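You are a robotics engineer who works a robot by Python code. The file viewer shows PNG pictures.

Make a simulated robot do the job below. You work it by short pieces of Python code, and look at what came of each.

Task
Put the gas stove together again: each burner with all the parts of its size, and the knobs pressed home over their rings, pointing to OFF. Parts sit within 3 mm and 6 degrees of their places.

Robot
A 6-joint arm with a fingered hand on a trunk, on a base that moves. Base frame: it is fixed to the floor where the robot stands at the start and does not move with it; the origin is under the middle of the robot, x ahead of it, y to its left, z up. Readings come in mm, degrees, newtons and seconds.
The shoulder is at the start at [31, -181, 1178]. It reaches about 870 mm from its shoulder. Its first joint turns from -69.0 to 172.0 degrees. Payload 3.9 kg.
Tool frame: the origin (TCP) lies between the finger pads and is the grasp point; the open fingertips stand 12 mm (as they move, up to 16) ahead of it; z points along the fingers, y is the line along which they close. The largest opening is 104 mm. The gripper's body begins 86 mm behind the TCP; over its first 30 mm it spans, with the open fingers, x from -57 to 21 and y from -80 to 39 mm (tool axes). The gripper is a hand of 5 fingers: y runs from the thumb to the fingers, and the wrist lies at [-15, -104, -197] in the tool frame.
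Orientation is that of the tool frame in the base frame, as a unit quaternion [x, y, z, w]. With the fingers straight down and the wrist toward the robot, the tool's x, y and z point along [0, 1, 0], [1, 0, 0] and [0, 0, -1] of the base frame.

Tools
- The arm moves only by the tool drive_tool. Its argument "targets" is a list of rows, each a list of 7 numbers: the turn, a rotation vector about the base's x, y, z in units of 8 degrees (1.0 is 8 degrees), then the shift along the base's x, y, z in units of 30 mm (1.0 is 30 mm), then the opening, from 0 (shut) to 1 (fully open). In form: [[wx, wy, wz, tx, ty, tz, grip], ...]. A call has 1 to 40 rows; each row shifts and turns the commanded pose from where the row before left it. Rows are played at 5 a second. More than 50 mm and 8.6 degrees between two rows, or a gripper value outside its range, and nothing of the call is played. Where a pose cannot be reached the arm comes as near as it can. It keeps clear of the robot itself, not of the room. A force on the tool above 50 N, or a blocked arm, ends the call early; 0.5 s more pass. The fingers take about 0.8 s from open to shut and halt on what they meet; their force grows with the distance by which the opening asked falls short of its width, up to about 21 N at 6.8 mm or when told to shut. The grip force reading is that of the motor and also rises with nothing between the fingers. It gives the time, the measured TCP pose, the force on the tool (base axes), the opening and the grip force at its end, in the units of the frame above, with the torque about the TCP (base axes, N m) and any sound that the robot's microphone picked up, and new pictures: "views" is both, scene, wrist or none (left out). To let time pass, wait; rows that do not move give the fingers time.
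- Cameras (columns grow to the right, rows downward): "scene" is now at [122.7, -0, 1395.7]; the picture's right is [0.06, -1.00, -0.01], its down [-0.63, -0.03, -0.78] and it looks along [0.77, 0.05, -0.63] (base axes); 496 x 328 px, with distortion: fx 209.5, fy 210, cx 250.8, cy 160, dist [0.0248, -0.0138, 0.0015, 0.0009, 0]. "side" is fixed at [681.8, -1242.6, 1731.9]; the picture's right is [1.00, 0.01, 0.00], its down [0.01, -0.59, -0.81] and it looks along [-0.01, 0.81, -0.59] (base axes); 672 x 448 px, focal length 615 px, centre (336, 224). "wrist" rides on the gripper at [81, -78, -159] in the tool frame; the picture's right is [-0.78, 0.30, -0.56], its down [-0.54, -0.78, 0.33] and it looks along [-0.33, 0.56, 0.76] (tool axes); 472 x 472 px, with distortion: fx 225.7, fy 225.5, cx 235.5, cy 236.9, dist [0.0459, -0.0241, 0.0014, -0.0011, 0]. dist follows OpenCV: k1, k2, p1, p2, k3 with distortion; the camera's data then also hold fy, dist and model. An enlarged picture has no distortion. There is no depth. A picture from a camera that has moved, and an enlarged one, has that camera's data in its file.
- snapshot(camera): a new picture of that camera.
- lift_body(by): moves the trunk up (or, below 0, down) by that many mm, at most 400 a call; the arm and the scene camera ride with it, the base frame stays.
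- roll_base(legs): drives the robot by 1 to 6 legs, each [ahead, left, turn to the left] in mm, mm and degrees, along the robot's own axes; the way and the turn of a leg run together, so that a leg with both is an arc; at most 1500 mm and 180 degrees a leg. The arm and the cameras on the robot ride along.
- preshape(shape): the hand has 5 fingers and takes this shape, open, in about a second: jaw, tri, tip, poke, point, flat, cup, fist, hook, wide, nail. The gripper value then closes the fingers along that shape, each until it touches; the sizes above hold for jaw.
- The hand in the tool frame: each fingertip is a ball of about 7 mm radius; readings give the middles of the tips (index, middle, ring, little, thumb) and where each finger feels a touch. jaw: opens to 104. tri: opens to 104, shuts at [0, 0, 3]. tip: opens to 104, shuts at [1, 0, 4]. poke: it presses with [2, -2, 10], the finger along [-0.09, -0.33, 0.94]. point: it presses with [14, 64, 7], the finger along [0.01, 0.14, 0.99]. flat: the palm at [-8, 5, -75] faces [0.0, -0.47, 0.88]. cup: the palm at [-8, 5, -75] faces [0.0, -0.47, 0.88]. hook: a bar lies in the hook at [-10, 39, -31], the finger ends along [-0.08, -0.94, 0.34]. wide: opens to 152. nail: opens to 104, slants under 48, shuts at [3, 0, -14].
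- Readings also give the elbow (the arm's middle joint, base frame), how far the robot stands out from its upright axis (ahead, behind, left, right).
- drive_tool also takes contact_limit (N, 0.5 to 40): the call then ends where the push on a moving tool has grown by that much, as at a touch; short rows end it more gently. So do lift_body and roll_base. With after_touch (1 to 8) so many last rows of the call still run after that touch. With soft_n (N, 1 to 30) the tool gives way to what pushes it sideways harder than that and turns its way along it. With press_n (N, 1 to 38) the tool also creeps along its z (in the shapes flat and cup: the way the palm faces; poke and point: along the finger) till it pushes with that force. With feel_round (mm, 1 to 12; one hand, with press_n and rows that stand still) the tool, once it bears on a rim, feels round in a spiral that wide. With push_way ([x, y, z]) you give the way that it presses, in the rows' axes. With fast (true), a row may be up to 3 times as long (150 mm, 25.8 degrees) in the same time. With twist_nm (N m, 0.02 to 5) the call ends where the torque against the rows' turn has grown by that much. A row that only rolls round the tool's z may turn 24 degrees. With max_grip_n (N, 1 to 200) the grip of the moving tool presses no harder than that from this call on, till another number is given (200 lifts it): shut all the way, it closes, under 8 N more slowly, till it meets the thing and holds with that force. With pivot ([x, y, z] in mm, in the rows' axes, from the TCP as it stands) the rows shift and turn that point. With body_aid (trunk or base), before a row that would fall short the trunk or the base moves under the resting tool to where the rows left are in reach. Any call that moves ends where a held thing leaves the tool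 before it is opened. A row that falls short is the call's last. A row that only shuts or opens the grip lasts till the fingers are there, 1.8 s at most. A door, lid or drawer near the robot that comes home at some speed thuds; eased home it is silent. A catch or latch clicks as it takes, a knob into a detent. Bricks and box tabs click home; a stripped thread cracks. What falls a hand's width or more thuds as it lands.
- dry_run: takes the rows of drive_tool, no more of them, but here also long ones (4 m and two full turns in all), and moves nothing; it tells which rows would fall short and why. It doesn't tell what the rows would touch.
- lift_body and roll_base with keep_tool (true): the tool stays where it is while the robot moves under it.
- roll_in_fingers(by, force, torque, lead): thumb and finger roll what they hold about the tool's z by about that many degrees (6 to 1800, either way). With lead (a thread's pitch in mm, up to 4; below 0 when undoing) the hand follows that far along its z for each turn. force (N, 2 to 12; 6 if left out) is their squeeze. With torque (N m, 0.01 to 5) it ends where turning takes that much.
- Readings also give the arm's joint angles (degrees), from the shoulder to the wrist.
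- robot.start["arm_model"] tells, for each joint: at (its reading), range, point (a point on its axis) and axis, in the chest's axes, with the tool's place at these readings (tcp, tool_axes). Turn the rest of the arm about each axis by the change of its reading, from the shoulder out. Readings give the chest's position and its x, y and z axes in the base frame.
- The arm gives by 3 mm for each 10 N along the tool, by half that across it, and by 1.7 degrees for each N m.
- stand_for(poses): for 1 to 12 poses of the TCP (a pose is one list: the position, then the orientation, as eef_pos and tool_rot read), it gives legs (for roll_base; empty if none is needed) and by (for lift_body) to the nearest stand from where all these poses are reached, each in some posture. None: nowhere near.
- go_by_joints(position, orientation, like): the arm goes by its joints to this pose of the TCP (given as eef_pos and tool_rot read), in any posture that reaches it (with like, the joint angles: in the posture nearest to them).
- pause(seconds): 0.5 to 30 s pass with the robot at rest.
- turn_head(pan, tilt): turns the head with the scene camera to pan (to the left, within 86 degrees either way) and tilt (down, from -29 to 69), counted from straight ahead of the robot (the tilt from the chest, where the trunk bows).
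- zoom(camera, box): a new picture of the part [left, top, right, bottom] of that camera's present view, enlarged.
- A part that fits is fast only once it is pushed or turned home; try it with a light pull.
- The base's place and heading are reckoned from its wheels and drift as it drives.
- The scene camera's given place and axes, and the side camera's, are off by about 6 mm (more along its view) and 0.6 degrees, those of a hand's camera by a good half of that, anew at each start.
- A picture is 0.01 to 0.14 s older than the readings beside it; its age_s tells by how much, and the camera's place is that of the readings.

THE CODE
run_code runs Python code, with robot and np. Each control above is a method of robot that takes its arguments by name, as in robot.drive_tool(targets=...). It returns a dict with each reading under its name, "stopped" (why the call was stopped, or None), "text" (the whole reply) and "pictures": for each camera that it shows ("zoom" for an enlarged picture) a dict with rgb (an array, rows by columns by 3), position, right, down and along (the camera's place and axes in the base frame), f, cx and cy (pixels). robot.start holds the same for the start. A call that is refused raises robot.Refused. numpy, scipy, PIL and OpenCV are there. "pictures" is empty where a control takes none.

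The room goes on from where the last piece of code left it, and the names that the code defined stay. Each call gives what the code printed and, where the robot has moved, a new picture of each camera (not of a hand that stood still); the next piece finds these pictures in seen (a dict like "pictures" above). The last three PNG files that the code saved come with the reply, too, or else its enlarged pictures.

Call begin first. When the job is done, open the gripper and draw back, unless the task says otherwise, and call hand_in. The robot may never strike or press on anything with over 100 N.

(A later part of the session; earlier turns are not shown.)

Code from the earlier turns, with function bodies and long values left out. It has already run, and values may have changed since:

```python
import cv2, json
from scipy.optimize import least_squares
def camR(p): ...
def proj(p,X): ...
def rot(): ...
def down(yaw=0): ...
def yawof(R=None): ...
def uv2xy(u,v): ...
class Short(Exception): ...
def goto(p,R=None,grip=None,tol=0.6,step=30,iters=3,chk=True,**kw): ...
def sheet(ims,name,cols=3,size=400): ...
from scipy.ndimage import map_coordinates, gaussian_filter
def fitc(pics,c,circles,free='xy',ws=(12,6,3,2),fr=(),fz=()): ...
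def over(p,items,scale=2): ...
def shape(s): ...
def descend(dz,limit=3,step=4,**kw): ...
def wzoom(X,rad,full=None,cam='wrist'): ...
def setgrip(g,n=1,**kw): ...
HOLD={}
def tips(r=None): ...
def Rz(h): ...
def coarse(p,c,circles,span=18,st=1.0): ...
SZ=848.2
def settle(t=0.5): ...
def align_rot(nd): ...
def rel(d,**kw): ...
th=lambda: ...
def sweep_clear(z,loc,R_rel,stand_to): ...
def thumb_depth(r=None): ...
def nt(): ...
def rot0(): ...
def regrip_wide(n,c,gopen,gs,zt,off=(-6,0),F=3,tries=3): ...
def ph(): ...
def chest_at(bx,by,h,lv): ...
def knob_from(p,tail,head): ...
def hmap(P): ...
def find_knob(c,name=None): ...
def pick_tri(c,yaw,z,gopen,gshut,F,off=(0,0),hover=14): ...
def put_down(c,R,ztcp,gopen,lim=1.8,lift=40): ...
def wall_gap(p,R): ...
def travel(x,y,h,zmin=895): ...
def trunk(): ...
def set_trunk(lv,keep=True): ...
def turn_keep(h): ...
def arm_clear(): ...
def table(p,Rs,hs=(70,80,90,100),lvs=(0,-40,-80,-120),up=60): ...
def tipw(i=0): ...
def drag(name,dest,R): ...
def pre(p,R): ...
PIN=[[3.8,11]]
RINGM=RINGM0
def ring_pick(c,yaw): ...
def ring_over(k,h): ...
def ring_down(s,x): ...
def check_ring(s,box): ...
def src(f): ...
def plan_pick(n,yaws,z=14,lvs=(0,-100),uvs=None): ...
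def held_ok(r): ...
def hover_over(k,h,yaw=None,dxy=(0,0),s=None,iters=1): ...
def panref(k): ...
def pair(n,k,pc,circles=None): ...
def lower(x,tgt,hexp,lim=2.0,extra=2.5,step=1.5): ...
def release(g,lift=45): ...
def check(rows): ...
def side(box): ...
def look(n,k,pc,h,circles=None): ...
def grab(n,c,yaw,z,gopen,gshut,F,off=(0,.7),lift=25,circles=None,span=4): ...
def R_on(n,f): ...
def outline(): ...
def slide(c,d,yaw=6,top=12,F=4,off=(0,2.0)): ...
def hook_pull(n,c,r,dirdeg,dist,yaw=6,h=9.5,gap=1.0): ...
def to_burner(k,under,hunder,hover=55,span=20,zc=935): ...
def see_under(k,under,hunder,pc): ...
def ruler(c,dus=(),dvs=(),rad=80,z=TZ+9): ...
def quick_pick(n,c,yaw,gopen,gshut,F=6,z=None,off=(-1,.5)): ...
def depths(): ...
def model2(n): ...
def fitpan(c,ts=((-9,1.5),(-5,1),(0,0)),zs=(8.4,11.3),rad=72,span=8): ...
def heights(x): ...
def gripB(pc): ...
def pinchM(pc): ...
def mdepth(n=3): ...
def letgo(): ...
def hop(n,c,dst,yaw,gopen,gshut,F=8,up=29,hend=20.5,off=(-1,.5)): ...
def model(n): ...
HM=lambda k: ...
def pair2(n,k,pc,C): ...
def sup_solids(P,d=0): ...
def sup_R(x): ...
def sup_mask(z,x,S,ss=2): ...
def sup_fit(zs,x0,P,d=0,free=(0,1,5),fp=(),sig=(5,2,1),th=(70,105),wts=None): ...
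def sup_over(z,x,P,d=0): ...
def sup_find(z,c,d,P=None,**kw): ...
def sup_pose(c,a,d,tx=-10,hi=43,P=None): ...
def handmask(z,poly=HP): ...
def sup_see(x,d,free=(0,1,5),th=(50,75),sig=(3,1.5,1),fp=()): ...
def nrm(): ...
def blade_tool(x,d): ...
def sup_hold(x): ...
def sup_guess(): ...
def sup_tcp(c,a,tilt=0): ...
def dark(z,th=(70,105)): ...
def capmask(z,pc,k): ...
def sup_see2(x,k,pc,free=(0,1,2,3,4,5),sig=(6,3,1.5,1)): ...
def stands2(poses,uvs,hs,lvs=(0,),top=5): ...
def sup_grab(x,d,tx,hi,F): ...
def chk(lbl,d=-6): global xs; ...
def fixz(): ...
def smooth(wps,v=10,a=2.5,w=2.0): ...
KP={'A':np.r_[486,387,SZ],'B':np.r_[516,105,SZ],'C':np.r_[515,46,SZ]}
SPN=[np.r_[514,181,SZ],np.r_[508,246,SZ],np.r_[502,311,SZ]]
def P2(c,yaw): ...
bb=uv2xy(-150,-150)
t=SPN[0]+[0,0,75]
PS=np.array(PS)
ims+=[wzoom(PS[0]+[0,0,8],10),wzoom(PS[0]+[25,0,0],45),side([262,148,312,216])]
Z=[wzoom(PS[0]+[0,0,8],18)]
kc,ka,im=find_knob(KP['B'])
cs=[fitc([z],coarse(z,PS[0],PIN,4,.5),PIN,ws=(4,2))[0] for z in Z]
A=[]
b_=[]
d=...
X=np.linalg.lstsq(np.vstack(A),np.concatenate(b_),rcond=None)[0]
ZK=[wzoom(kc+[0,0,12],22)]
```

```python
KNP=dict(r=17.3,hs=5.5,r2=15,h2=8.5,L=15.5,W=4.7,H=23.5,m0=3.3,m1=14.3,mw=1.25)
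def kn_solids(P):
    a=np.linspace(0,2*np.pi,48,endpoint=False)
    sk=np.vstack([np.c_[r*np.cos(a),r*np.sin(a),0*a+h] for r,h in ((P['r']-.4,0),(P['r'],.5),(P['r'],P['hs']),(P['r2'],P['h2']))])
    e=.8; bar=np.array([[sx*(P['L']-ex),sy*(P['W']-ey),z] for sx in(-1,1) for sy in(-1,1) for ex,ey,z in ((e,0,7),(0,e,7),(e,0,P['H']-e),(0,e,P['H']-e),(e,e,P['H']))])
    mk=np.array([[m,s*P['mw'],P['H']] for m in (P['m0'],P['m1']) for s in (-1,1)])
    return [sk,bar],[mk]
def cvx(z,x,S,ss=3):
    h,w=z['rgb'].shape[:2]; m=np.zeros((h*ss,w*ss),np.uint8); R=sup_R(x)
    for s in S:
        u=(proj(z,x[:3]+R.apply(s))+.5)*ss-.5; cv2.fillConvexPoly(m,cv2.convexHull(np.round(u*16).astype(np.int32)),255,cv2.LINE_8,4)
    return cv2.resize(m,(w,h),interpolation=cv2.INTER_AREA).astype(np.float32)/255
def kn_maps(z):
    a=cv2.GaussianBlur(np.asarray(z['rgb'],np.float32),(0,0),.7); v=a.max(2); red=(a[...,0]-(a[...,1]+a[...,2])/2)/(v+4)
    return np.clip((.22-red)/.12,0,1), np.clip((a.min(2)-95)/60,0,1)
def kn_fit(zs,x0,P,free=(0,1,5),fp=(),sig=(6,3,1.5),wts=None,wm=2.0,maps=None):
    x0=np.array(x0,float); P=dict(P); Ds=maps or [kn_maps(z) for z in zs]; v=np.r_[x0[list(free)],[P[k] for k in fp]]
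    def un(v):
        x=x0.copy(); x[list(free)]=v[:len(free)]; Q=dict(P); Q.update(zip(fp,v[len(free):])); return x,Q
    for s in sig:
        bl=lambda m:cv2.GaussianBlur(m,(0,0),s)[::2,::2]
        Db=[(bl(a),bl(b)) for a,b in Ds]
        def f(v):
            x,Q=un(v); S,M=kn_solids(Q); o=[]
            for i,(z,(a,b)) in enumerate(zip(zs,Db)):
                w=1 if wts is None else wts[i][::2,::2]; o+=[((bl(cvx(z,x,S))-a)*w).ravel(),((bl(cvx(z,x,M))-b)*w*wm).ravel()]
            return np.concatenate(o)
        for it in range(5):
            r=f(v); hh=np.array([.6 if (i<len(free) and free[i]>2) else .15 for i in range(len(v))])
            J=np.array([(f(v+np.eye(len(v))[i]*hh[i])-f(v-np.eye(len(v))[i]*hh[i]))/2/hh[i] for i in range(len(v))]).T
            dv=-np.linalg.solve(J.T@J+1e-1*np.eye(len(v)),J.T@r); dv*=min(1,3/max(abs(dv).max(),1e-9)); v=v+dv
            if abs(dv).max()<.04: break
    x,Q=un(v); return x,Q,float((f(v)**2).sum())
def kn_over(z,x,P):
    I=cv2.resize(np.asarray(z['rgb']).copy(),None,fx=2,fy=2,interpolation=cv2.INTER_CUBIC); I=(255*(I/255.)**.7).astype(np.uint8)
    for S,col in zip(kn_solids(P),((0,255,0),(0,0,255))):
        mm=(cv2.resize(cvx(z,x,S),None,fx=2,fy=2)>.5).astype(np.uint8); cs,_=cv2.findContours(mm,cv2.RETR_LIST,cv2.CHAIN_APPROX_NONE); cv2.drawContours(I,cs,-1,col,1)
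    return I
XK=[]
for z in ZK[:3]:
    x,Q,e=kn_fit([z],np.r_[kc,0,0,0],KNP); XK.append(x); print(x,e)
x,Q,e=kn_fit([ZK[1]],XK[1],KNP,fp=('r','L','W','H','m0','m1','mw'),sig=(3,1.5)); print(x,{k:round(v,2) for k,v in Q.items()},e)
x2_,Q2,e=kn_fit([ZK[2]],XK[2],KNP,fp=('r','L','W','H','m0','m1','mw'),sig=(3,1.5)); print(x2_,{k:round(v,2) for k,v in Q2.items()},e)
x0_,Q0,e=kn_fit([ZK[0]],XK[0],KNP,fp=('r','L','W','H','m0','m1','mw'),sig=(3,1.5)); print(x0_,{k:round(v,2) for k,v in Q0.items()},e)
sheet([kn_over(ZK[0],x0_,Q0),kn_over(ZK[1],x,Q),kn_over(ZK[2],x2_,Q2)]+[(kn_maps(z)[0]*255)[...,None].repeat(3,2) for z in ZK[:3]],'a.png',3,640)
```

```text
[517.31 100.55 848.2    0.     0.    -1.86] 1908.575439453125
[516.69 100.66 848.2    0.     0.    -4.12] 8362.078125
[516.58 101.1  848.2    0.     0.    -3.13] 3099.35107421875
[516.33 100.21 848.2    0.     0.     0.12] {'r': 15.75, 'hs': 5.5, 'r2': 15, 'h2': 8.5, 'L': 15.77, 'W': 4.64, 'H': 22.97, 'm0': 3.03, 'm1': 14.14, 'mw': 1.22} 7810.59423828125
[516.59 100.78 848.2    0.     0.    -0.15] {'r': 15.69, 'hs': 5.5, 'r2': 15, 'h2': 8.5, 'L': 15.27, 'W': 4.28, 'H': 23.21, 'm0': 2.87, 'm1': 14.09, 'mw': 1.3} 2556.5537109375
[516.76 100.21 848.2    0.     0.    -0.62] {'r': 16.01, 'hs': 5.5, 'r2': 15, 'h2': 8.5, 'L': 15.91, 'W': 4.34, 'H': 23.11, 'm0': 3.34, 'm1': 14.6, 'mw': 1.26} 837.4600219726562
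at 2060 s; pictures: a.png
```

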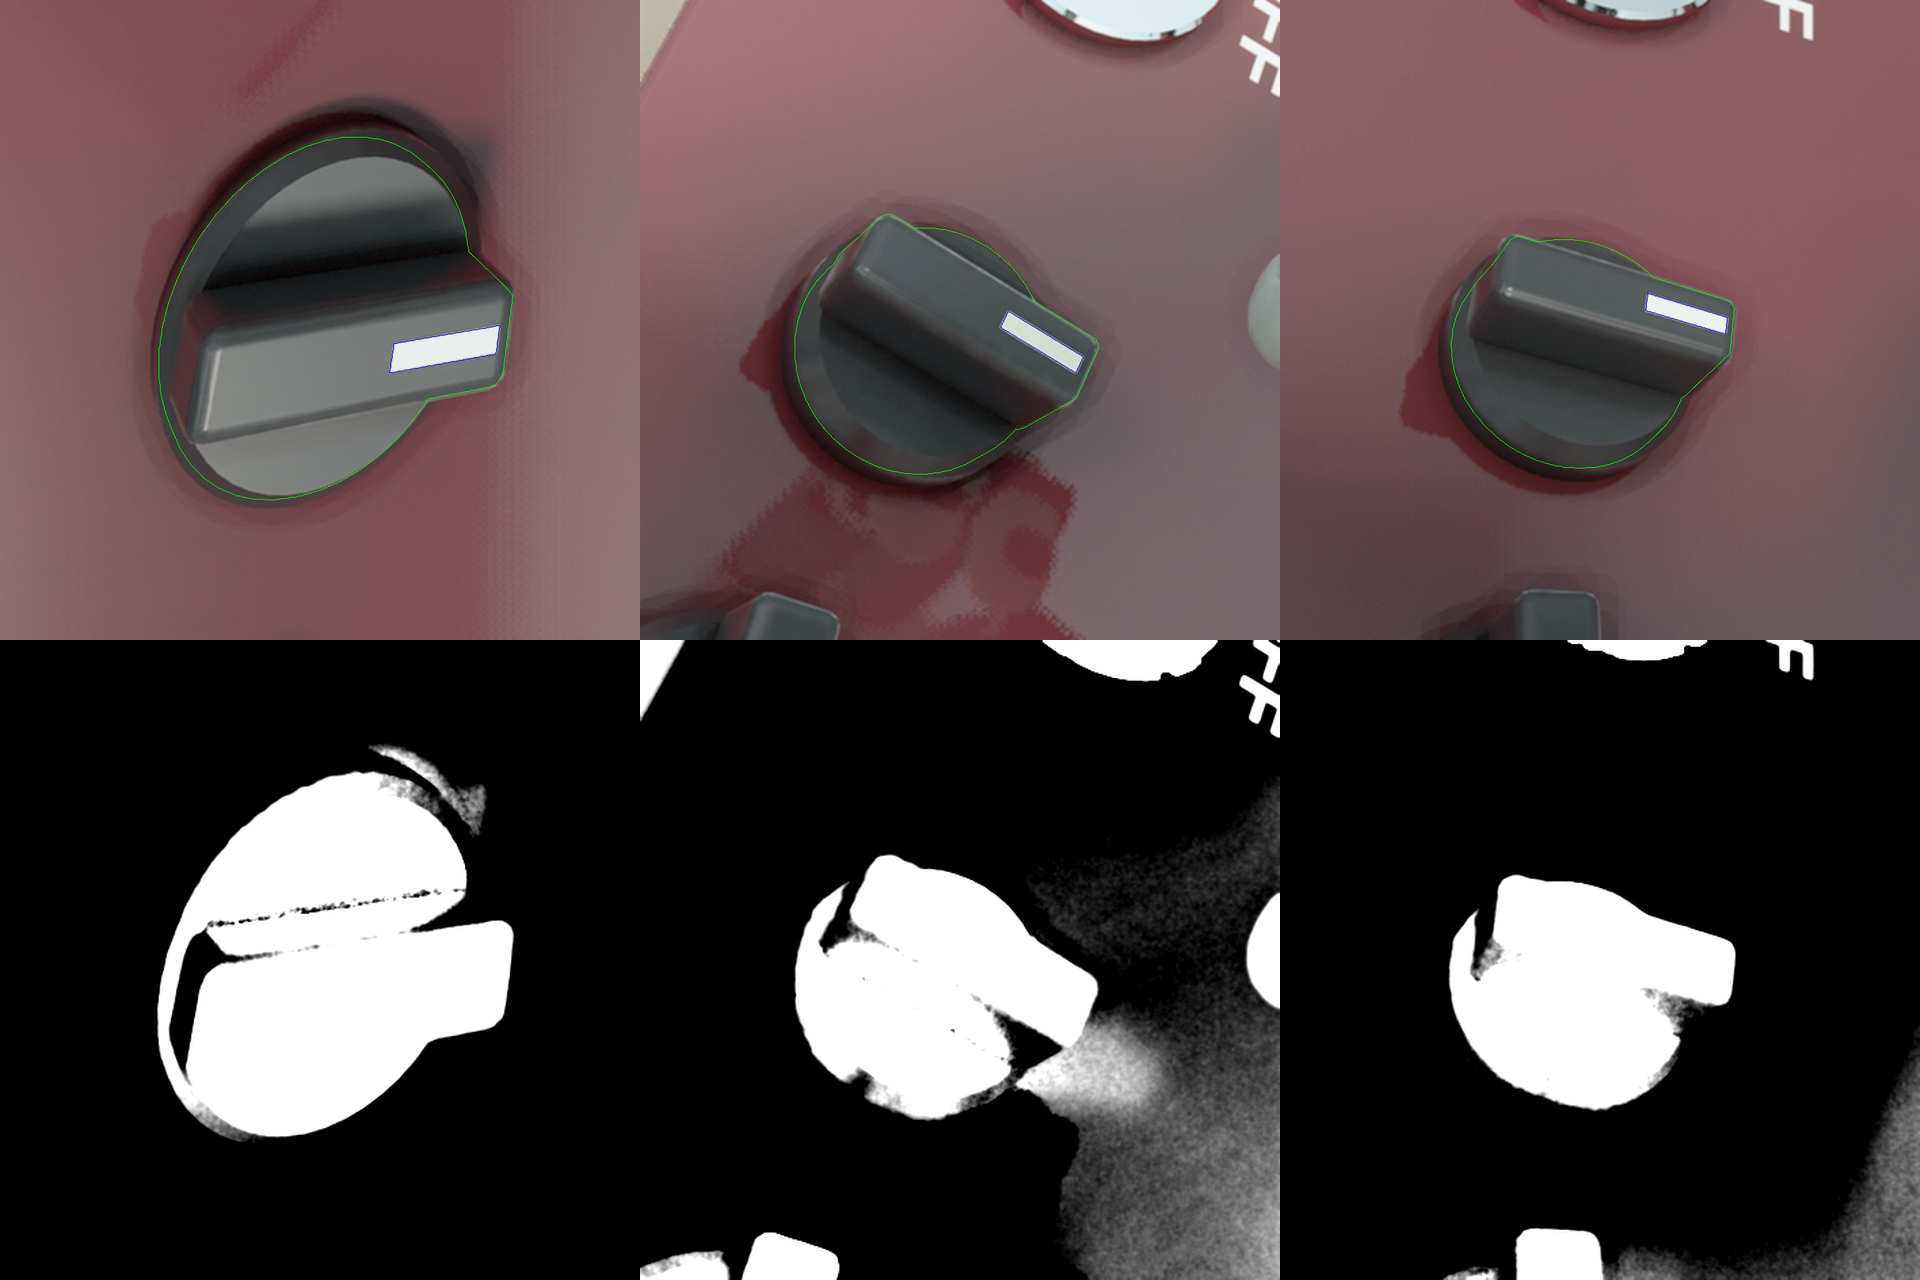

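```python
KNP=dict(r=17.3,r2=14.7,h2=8.3,L=15.6,W=4.5,H=23.1,m0=3.2,m1=14.3,mw=1.25)
def kn_wire(P,x,z):
    """points, tangents, weights of the visible edges in the knob's frame"""
    cam=sup_R(x).inv().apply(np.array(z['position'])-x[:3]); X=[];T=[];Wt=[]
    def seg(a,b,n,w):
        a=np.array(a,float);b=np.array(b,float)
        for t in np.linspace(.1,.9,n): X.append(a+(b-a)*t);T.append((b-a)/np.linalg.norm(b-a));Wt.append(w)
    H=P['H']
    for s in(-1,1): seg([P['m0'],s*P['mw'],H],[P['m1'],s*P['mw'],H],10,1.5)
    for m in('m0','m1'): seg([P[m],-P['mw'],H],[P[m],P['mw'],H],3,1.5)
    sy=-np.sign(cam[1]); sx=-np.sign(cam[0])
    seg([-P['L'],sy*P['W'],H-.6],[P['L'],sy*P['W'],H-.6],20,1); seg([sx*P['L'],-P['W'],H-.6],[sx*P['L'],P['W'],H-.6],6,1)
    a0=np.arctan2(cam[1],cam[0])
    for r,h,lim,w in ((P['r2'],P['h2'],180,1),(P['r'],0,70,.6)):
        for a in a0+np.radians(np.linspace(-lim,lim,int(lim/3))):
            p=np.array([r*np.cos(a),r*np.sin(a),h]); d=(cam-p)/(cam-p)[2]
            hid=any(abs(q[0])<P['L']+1 and abs(q[1])<P['W']+1 for q in [p+d*t for t in np.linspace(0,H-h,12)]) if h>0 else False
            X.append(p);T.append([-np.sin(a),np.cos(a),0]);Wt.append(0 if hid else w)
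    return np.array(X),np.array(T),np.array(Wt,float)
def kn_fit(zs,xs0,P,free=(0,1,5),fp=(),ws=(10,5,3,2),wts=None,prior=None):
    xs0=[np.array(x,float) for x in xs0]; P=dict(P); nf=len(free); v=np.r_[np.concatenate([x[list(free)] for x in xs0]),[P[k] for k in fp]]
    def un(v):
        xs=[x.copy() for x in xs0]
        for i,x in enumerate(xs): x[list(free)]=v[i*nf:(i+1)*nf]
        Q=dict(P); Q.update(zip(fp,v[len(xs)*nf:])); return xs,Q
    G=[gaussian_filter(255*(np.asarray(z['rgb'],float)/255)**.6,(1,1,0)) for z in zs]
    for w in ws:
        xs,Q=un(v); E=[]
        for i,(z,x,g) in enumerate(zip(zs,xs,G)):
            X,T,Wt=kn_wire(Q,x,z); R=sup_R(x); U=proj(z,x[:3]+R.apply(X)); t=proj(z,x[:3]+R.apply(X+T*.1))-U; t/=np.linalg.norm(t,axis=1)[:,None]; N=np.c_[t[:,1],-t[:,0]]
            o=np.arange(-w-.5,w+.51,.25); S=U[:,None]+o[None,:,None]*N[:,None]
            pr=np.stack([map_coordinates(g[...,k],[S[...,1],S[...,0]],order=1) for k in range(3)],-1); gr=np.linalg.norm(pr[:,4:]-pr[:,:-4],axis=2); oo=o[2:-2]
            j=(gr*np.exp(-.5*(oo/w/1.2)**2)).argmax(1); ok=(gr.max(1)>1.5)&(j>0)&(j<len(oo)-1)
            if wts is not None: ok&=map_coordinates(wts[i],[U[:,1],U[:,0]],order=1)>.9
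            E.append((U+oo[j][:,None]*N,N,Wt*ok))
        def f(v):
            xs,Q=un(v); o=[]
            for z,x,x0,(Ee,N,Wt) in zip(zs,xs,xs0,E):
                X,_,_=kn_wire(Q,x0,z); r=((proj(z,x[:3]+sup_R(x).apply(X))-Ee)*N).sum(1); fs=max(.6,w/4)
                o.append(np.sign(r)*fs*np.sqrt(np.log1p((r/fs)**2))*Wt)
                if prior is not None: o.append((x-x0)*prior)
            return np.concatenate(o)
        v=least_squares(f,v,max_nfev=15,diff_step=None).x
    xs,Q=un(v); r=f(v); return xs,Q,(round(float(np.median(abs(r[r!=0]))),2),int((r!=0).sum()))
def kn_over(z,x,P=None):
    I=cv2.resize(np.asarray(z['rgb']).copy(),None,fx=2,fy=2,interpolation=cv2.INTER_CUBIC); I=(255*(I/255.)**.7).astype(np.uint8)
    X,T,Wt=kn_wire(P or KNP,x,z)
    for q,w in zip((proj(z,x[:3]+sup_R(x).apply(X))+.5)*2-.5,Wt):
        if w>0: cv2.circle(I,(int(round(q[0])),int(round(q[1]))),2,(0,255,0),-1)
    return I
XK,Q,e=kn_fit(ZK[:3],[np.r_[516.4,100.3,SZ,0,0,-.2]]*3,KNP,fp=('r','r2','h2','L','W','H','m0','m1','mw'),ws=(6,4,2.5,2))
print(np.array(XK),{k:round(v,2) for k,v in Q.items()},e)
sheet([kn_over(z,x,Q) for z,x in zip(ZK,XK)],'a.png',3,660)
```

```text
[[517.   100.56 848.2    0.     0.    -1.01]
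 [516.16  99.76 848.2    0.     0.    -0.21]
 [516.32 100.32 848.2    0.     0.    -0.08]] {'r': 17.06, 'r2': 15.05, 'h2': 8.81, 'L': 15.22, 'W': 4.53, 'H': 23.97, 'm0': 2.9, 'm1': 14.12, 'mw': 1.26} (0.2, 317)
at 2060 s; pictures: a.png
```

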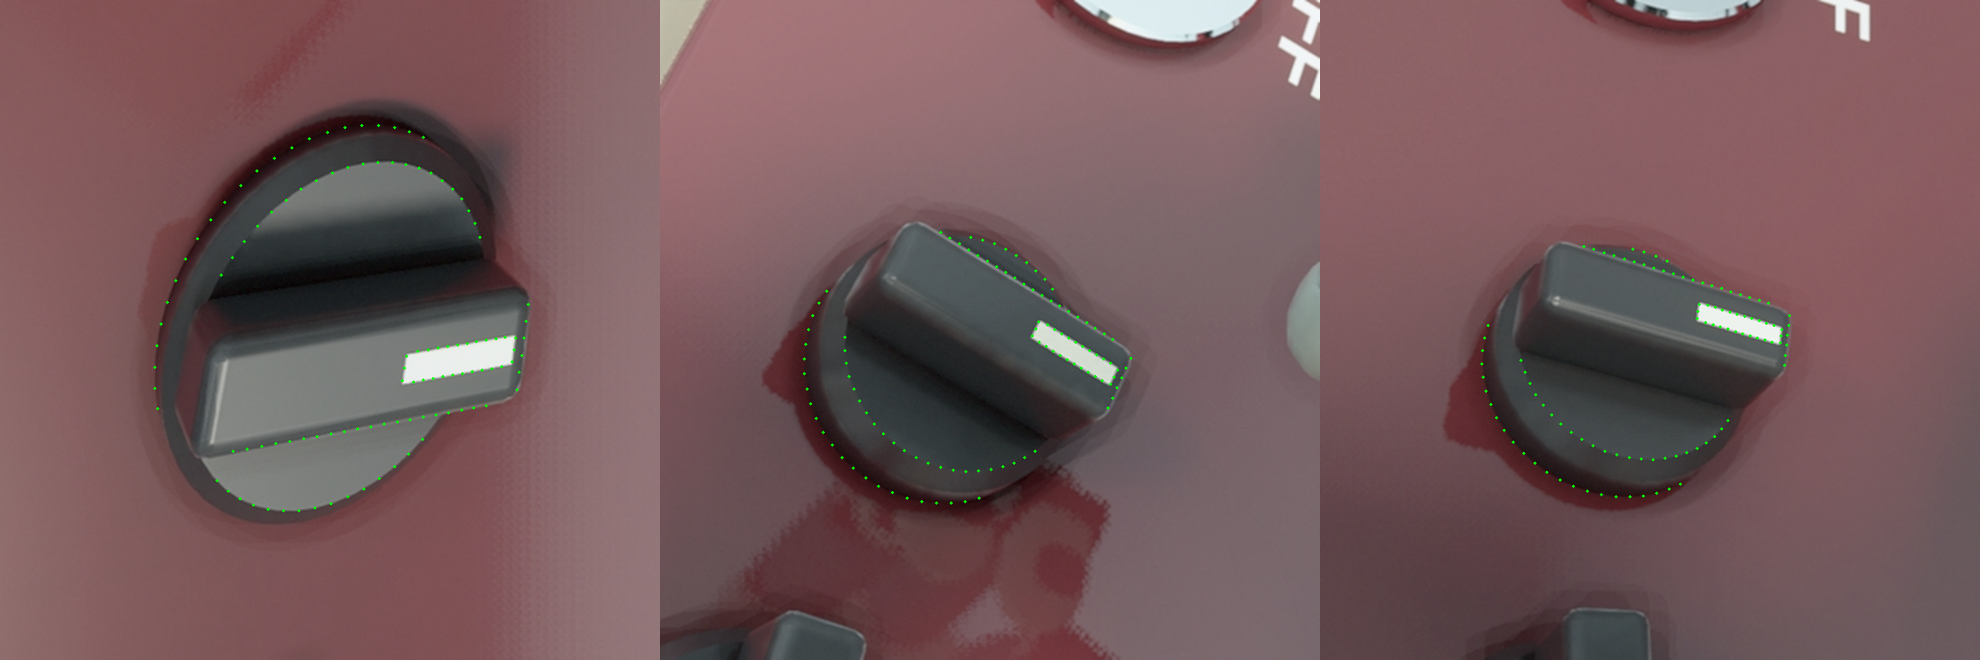

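```python
KNP=dict(Q)
def kn_see(x,free=(0,1,5),ws=(12,6,3,2),prior=None,mask=None):
    z=wzoom(x[:3]+[0,0,12],24); w=None if mask is None else [mask(z)]
    xs,_,e=kn_fit([z],[x],KNP,free=free,ws=ws,wts=w,prior=prior); print('knob',(xs[0]-[0,0,SZ,0,0,0]).round(2),e); return xs[0],z
def kn_grab(x,F=8):
    yaw=x[5]+90; R=down(yaw)
    setgrip(.26,2); goto(np.r_[x[:2],SZ+66]+R.apply([-22,-8,0]),R,iters=1); settle(); x,z=kn_see(x); im=kn_over(z,x); yaw=x[5]+90
    r=pick_tri(x[:3],yaw,SZ+21.5,.26,0,F,off=(0,.3),hover=20)
    if not held_ok(r): raise Short('not held')
    sup_hold(x); rel([0,0,22],step=5); r=settle(1); tips(); print(r['mean force']); return x,im
xk,im=kn_grab(np.r_[516.4,100.2,SZ,0,0,-.3])
g=sup_guess(); z=wzoom(g[:3]+[0,0,12],24)
sheet([im,kn_over(z,g),side([262,170,297,210])],'a.png',3,660)
```

```text
knob [516.05 100.12   0.     0.     0.    -0.51] (0.36, 108)
gap 10.3 F 8.4 tips [[9.0, 11.2, 3.4], [-9.4, 9.9, 2.7], [-25.3, -5.0, -66.2], [-37.0, -6.2, -71.0], [-0.2, -10.1, 2.6]] 
   touch [[9.5, 5.6, 4.2], [-9.2, 4.9, 2.4], None, None, [0.9, -5.2, 2.2]] z 870.7 f [0.4, 0.1, 0.1]
   mean [-0.22, -0.13, 0.42] tips over foot [19.08 19.78 19.92]
gap 9.9 F 7.5 tips [[8.1, 9.5, 3.1], [-8.6, 11.0, 4.1], [-25.3, -3.7, -64.8], [-37.0, -6.2, -71.0], [-0.2, -10.1, 2.6]] 
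   touch [[7.3, 4.3, 3.4], [-8.3, 5.6, 3.4], None, None, [-0.8, -4.4, 2.2]] z 892.7 f [-0.2, -0.1, -0.5]
[-0.14, -0.2, -0.16]
at 2075 s; pictures: scene, wrist, side, a.png
```

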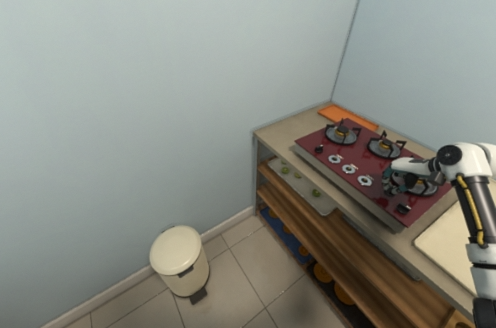

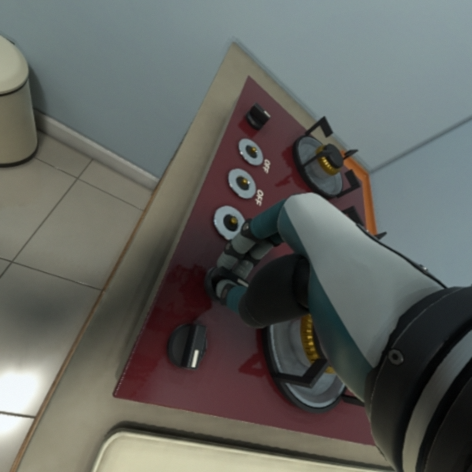

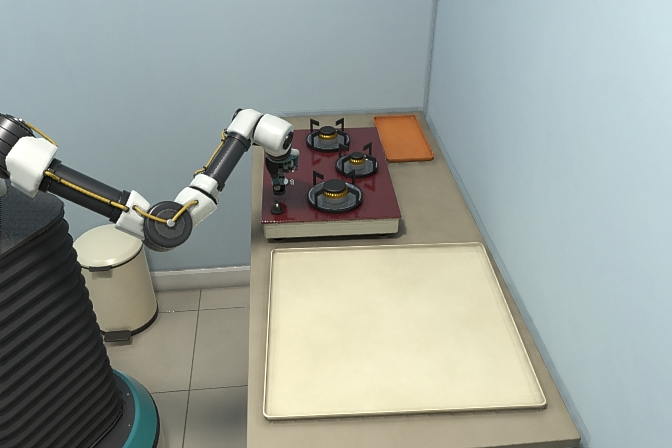

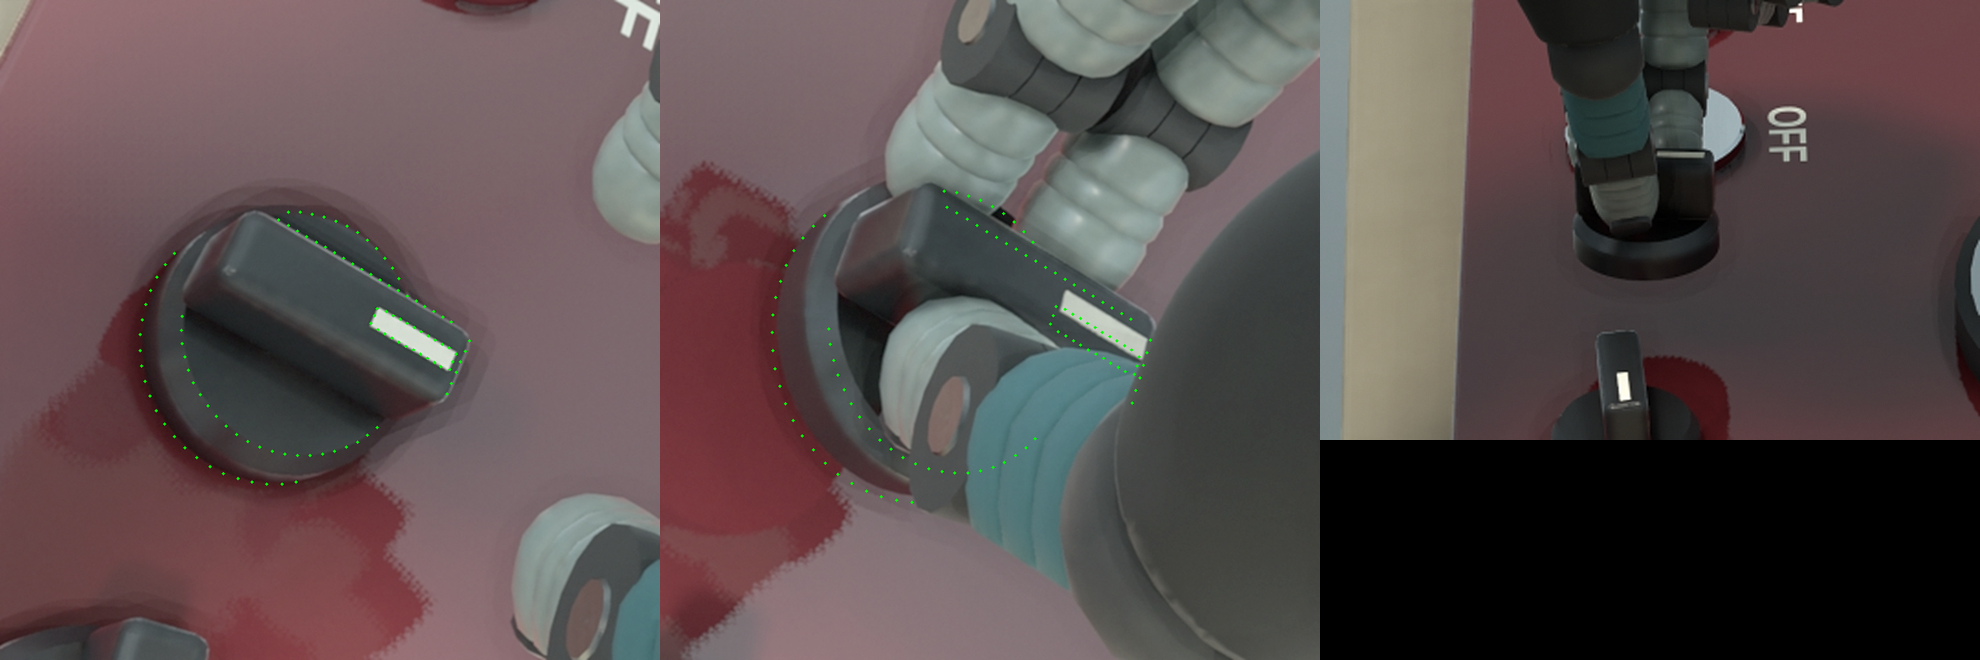

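```python
wf=robot.snapshot(camera='wrist')['pictures']['wrist']
pp=np.array([(212,375),(232,302),(300,287),(372,308),(402,338),(478,354),(498,310),(558,198),(660,138),(660,660),(330,660),(298,560),(238,507),(212,450)],float)*472/660
dd=np.c_[(pp[:,0]-z['cx'])/z['f'],(pp[:,1]-z['cy'])/z['f'],np.ones(len(pp))]@camR(z)
THUMB=proj(wf,np.array(wf['position'])+dd*100); print(THUMB.round(0).tolist())
tm=lambda z:handmask(z,THUMB)
def kn_inhand(ws=(12,6,3,2)):
    g=sup_guess(); x,z=kn_see(g,free=(0,1,2,3,4,5),ws=ws,prior=np.array([0,0,1.5,.25,.25,0]),mask=tm); sup_hold(x); print('  in tool',HOLD['off'].round(2),'turn',round(x[5]-yawof(rot())+90,1)); return x,z
x,z=kn_inhand((16,8,4,2)); im=kn_over(z,x)
pin=np.r_[511.1,180.6,SZ]
smooth([sup_tcp(np.r_[x[:2],SZ+26],2),sup_tcp(pin+[32,0,24],4.6)],v=10); settle()
x,z=kn_inhand(); im2=kn_over(z,x)
zp=wzoom(pin+[0,0,8],20); s2,_,q2=fitc([zp],coarse(zp,pin,PIN,4,.5),PIN,ws=(4,2)); print(s2,q2)
sheet([im,im2,over(zp,[(s2,PIN)]),side([266,160,306,195])],'a.png',2,700)
```

```text
[[216.0, 289.0], [219.0, 280.0], [227.0, 279.0], [236.0, 281.0], [239.0, 285.0], [248.0, 287.0], [251.0, 282.0], [258.0, 268.0], [270.0, 261.0], [270.0, 324.0], [230.0, 324.0], [227.0, 312.0], [219.0, 305.0], [216.0, 298.0]]
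knob [517.2   99.35  22.36   2.05   5.61  -6.7 ] (0.4, 51)
  in tool [-2.09  0.82 22.13] turn -6.0
knob [542.49 180.3   24.62  -3.4   -4.94   9.45] (0.17, 58)
  in tool [-2.32 -1.94 22.4 ] turn -1.0
[511.41 179.59 848.2 ] (0.24, 117, 118)
at 2079 s; pictures: scene, wrist, side, a.png
```

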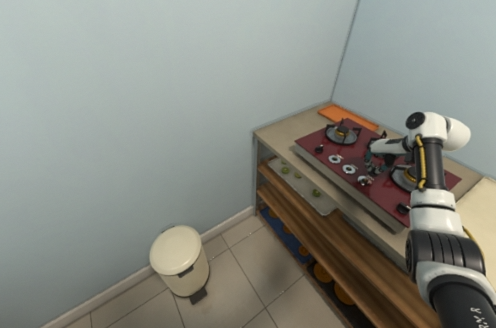

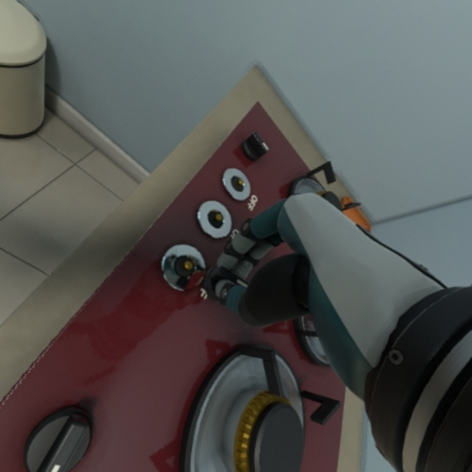

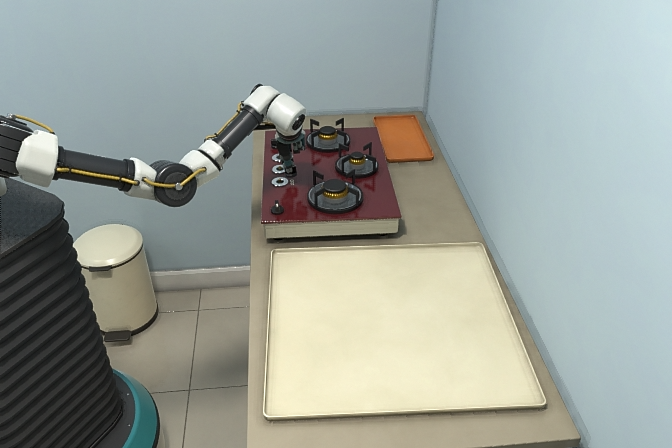

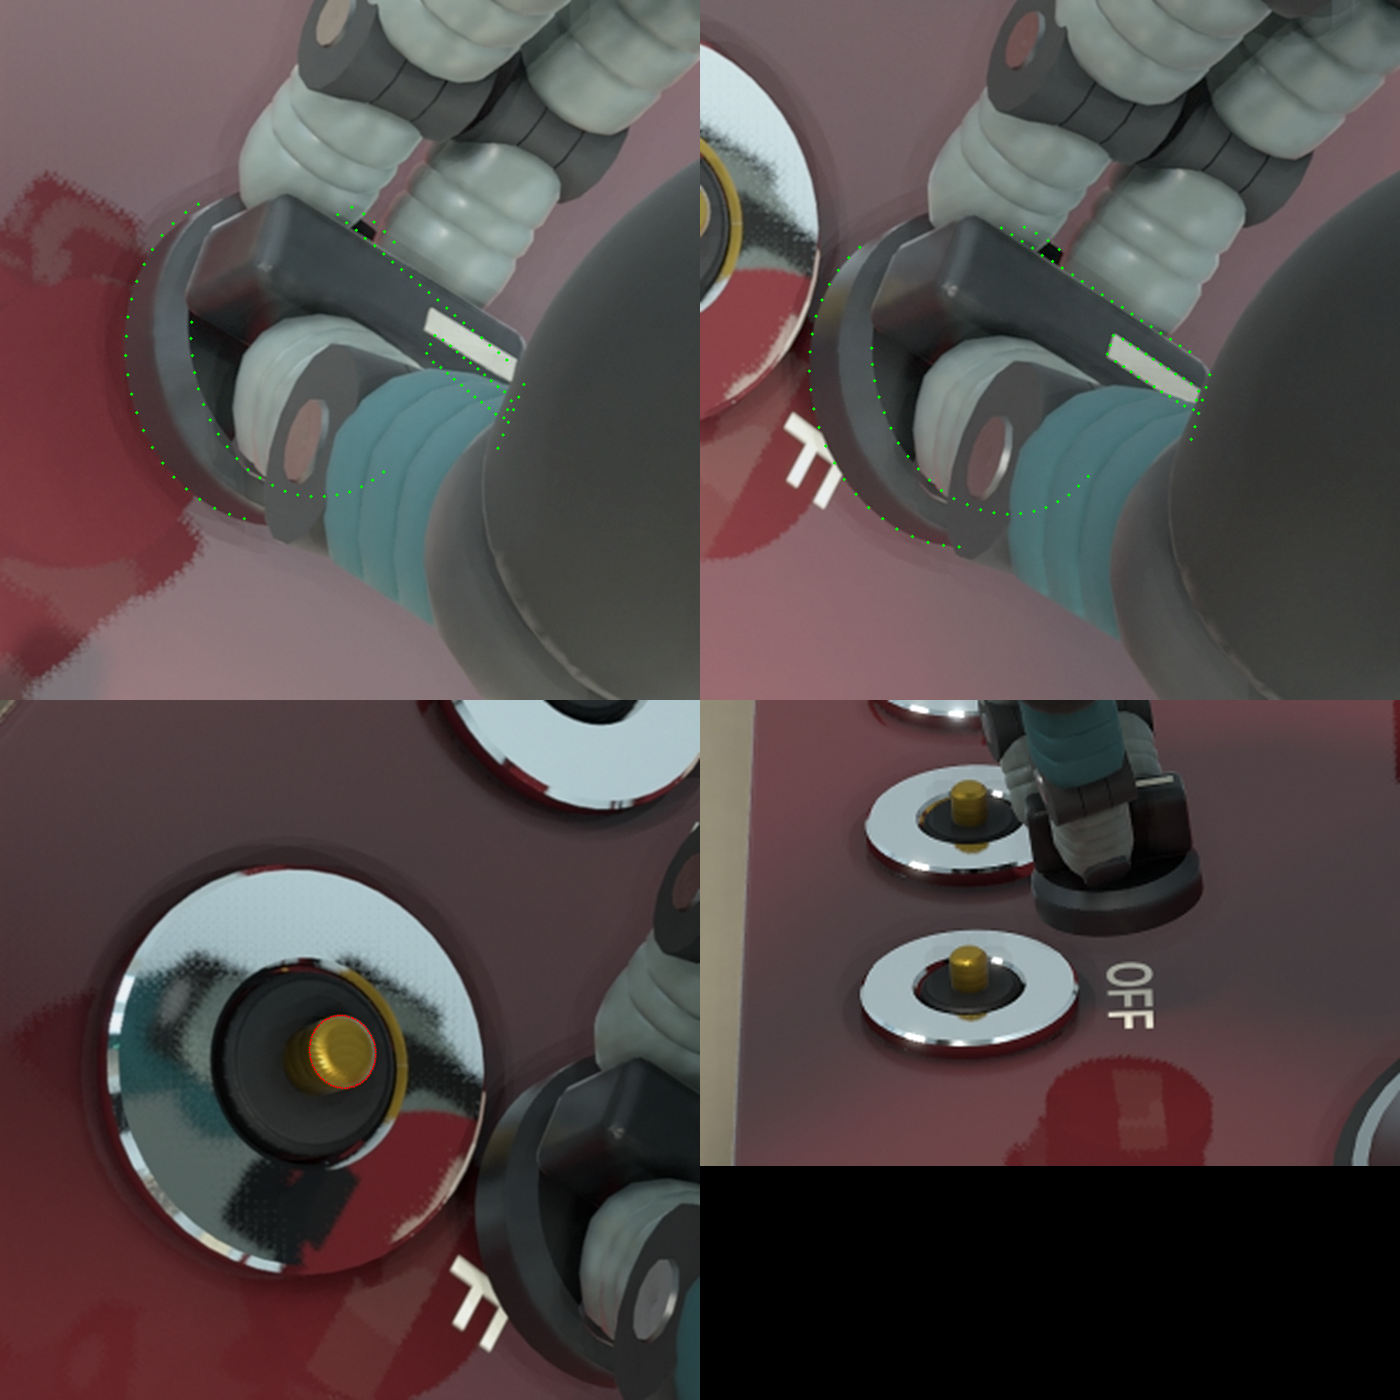

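```python
print(RINGM)
pin=s2
smooth([sup_tcp(pin+[28,0,20],4.6)],v=6); settle()
x,z=kn_inhand((8,4,2)); im=kn_over(z,x)
zp=wzoom(pin+[0,0,8],20); s2,_,q2=fitc([zp],coarse(zp,pin,PIN,4,.5),PIN,ws=(4,2)); print(s2,q2)
rg,_,q3=fitc([zp],coarse(zp,s2,RINGM,3,.5),RINGM,ws=(4,2)); print('ring-pin',rg-s2,q3)
sheet([im,over(zp,[(s2,PIN),(rg,RINGM)]),side([266,165,302,195])],'a.png',3,660)
```

```text
[[21.3, 3], [11.8, 3, (70, 290)], [11, 2, (110, 250)], [22.3, 2, (-80, 80)], [11, 2.2, (-60, 60)]]
knob [539.57 179.12  19.75   0.04   0.14   6.62] (0.24, 66)
  in tool [-1.74 -1.86 23.05] turn 0.7
[511.02 178.85 848.2 ] (0.27, 117, 120)
ring-pin [0.2  0.35 0.  ] (0.52, 207, 271)
at 2082 s; pictures: scene, wrist, side, a.png
```

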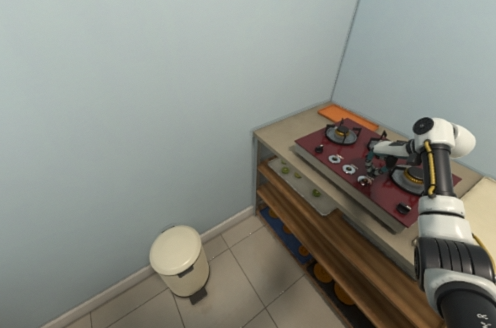

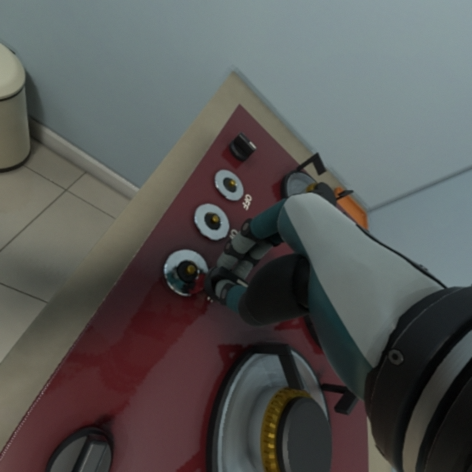

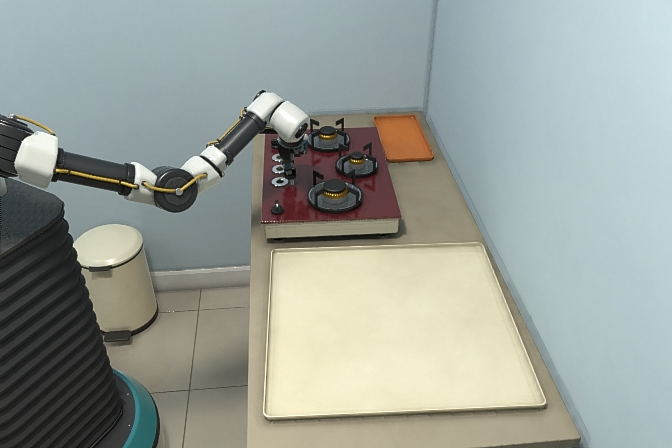

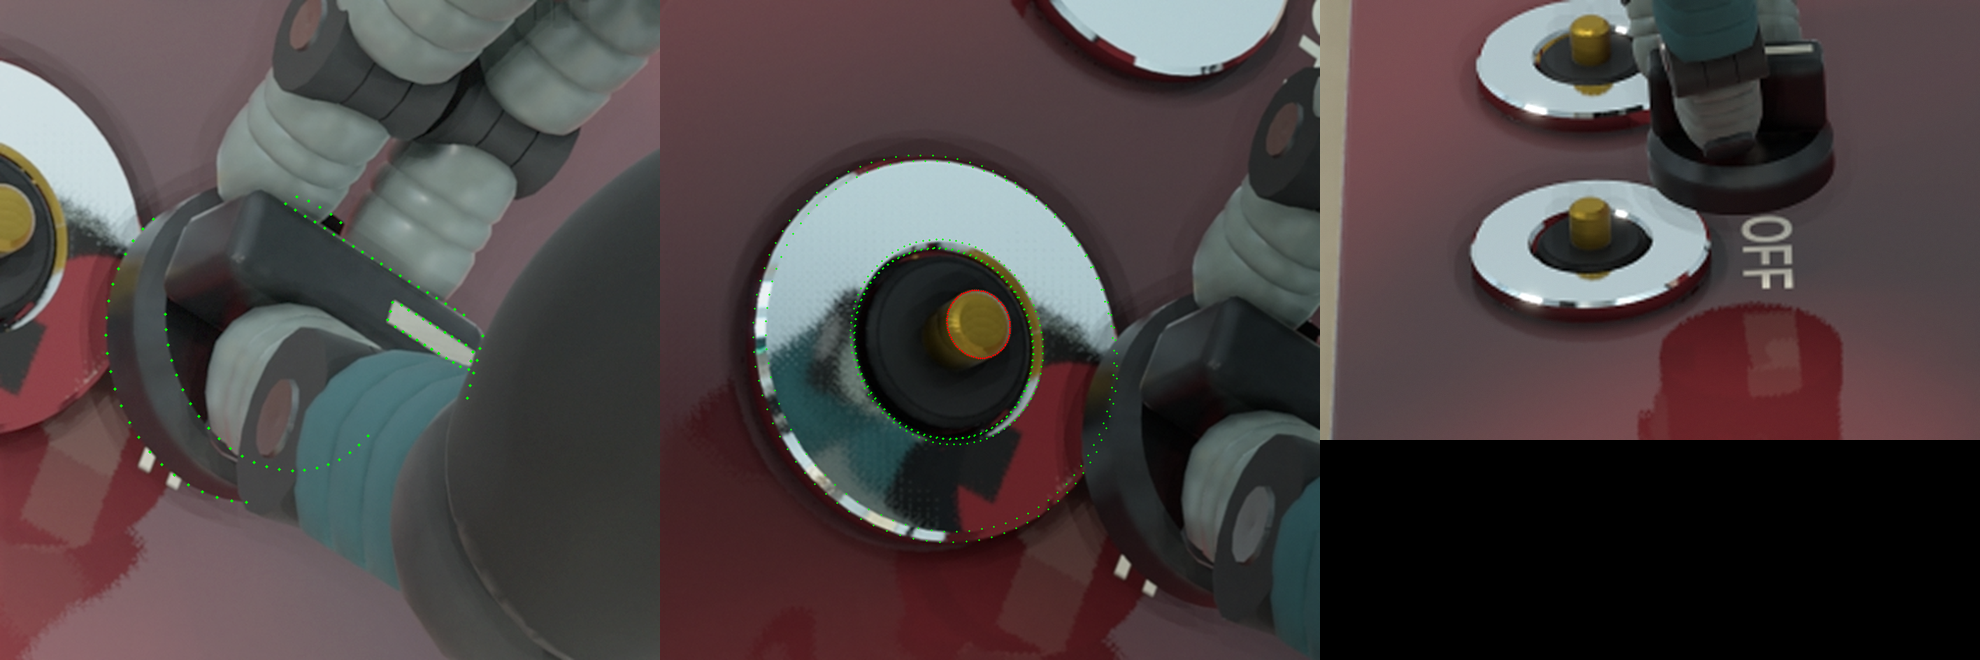

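```python
pin=s2; roff=rg-s2
smooth([sup_tcp(pin+[0,0,16],5.0)],v=6); settle()
def kn_pair():
    x,z=kn_inhand((6,3,2)); RM=[[21.3,3,(-100,100)],[22.3,2,(-80,80)]][:1]
    RM=[[22.3,2,(-80,80)],[21.3,3,(-100,100)]]
    zp=wzoom(pin+[0,0,8],24); rg,_,q3=fitc([zp],coarse(zp,pin+roff,RM,3,.5),RM,ws=(4,2)); print('ring',rg,q3,'knob-pin',(x[:3]-rg+roff).round(2))
    return x,rg-roff,[kn_over(z,x),over(zp,[(rg,RM)])]
x,p2,ims=kn_pair()
sheet(ims+[side([264,165,300,195])],'a.png',3,660)
```

```text
knob [511.32 178.73  15.68  -4.39  -1.65   3.52] (0.26, 47)
  in tool [-1.36 -3.27 23.05] turn -0.9
ring [510.87 180.06 848.2 ] (0.52, 107, 118) knob-pin [ 0.65 -0.99 15.68]
at 2084 s; pictures: scene, wrist, side, a.png
```

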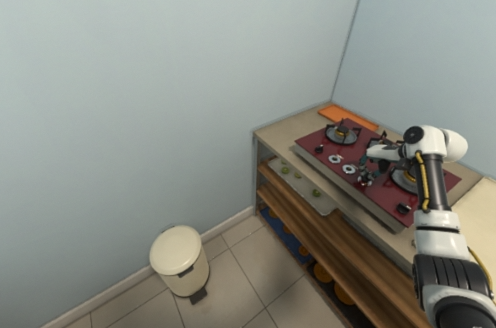

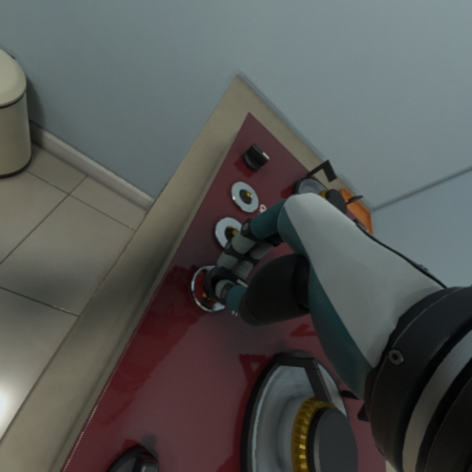

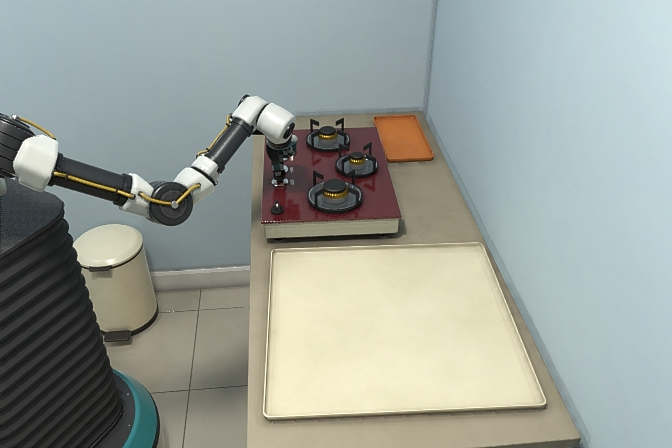

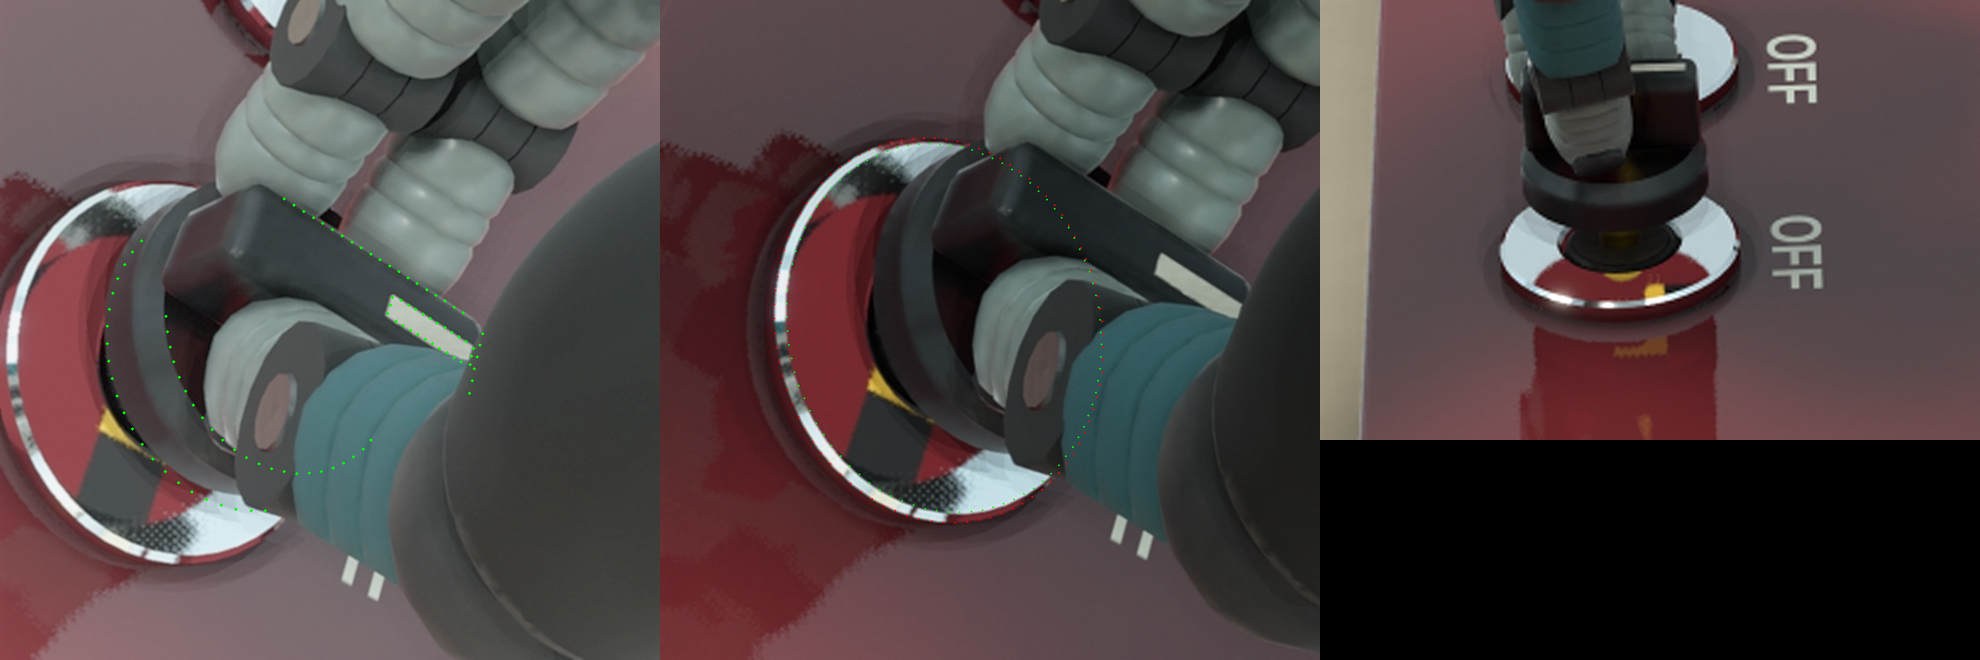

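```python
HOLD['off']=np.array([-1.74,-1.86,23.05]); HOLD['R']=rot().inv()*Rz(5.0)
z0=sup_guess(); print(z0-np.r_[pin,0,0,0])
rel([.4,-.3,0]); r=descend(13,3,1); r2=settle(.5); print(r['stopped'],sup_guess()-np.r_[pin,0,0,0],r2['mean force'],r.get('sound'),r2.get('sound')); tips()
print(r['text'])
sheet([wzoom(pin+[0,0,14],26),side([264,165,300,195])],'a.png',2,800)
```

```text
[ 0.57  1.32 15.75 -0.    0.    5.  ]
None [-0.43 -0.58  3.55 -0.    0.    5.  ] [1.34, 0.81, 1.86] None None
gap 8.9 F 8.4 tips [[8.1, 10.4, 3.0], [-9.0, 9.5, 3.3], [-25.3, -3.7, -64.8], [-37.0, -6.2, -71.0], [-0.2, -10.0, 1.5]] 
   touch [[8.4, 5.2, 2.7], [-9.1, 4.5, 4.2], None, None, [-0.1, -5.6, 2.0]] z 874.8 f [0.6, 0.7, 2.5]
time_s: 2086.9
eef_pos: [508.3, 179.1, 874.9]
tool_rot: [-0.038, 0.999, 0.021, 0.012]
wrist_force: [1.2, 1.8, 0.9]
moment: [0.02, 0.01, 0.01]
finger_gap: 8.8
grasp_force: 7.8
shape: tri
fingertips: [[8.1, 10.4, 3.0], [-9.0, 9.5, 3.3], [-25.3, -3.7, -64.8], [-37.0, -6.2, -71.0], [-0.2, -10.0, 1.5]]
touch: [[7.7, 5.5, 2.8], [-9.5, 5.0, 4.8], -, -, [-0.3, -4.5, 2.4]]
joint angles: [44.6, 32.2, 0.0, 74.7, 50.9, -84.7, -37.3]
elbow: [289.8, -124.5, 979.7]
joints allow a turn about the tool's z of: [150.0, -30.0]
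trunk travel left (down, up): [-284.0, 174.0]
robot x, y, heading: [-135.1, -165.1, 62.1]
stands out: [655.0, 313.0, 284.0, 525.0]
chest position: [-135.3, -172.9, 1178.8]
chest axes: [[0.4658, 0.881, -0.0821], [-0.8839, 0.4677, 0.0034], [0.0414, 0.071, 0.9966]]
head pan, tilt: [0.0, 38.1]
stops so far: 2
at 2087 s; pictures: scene, wrist, side, a.png
```

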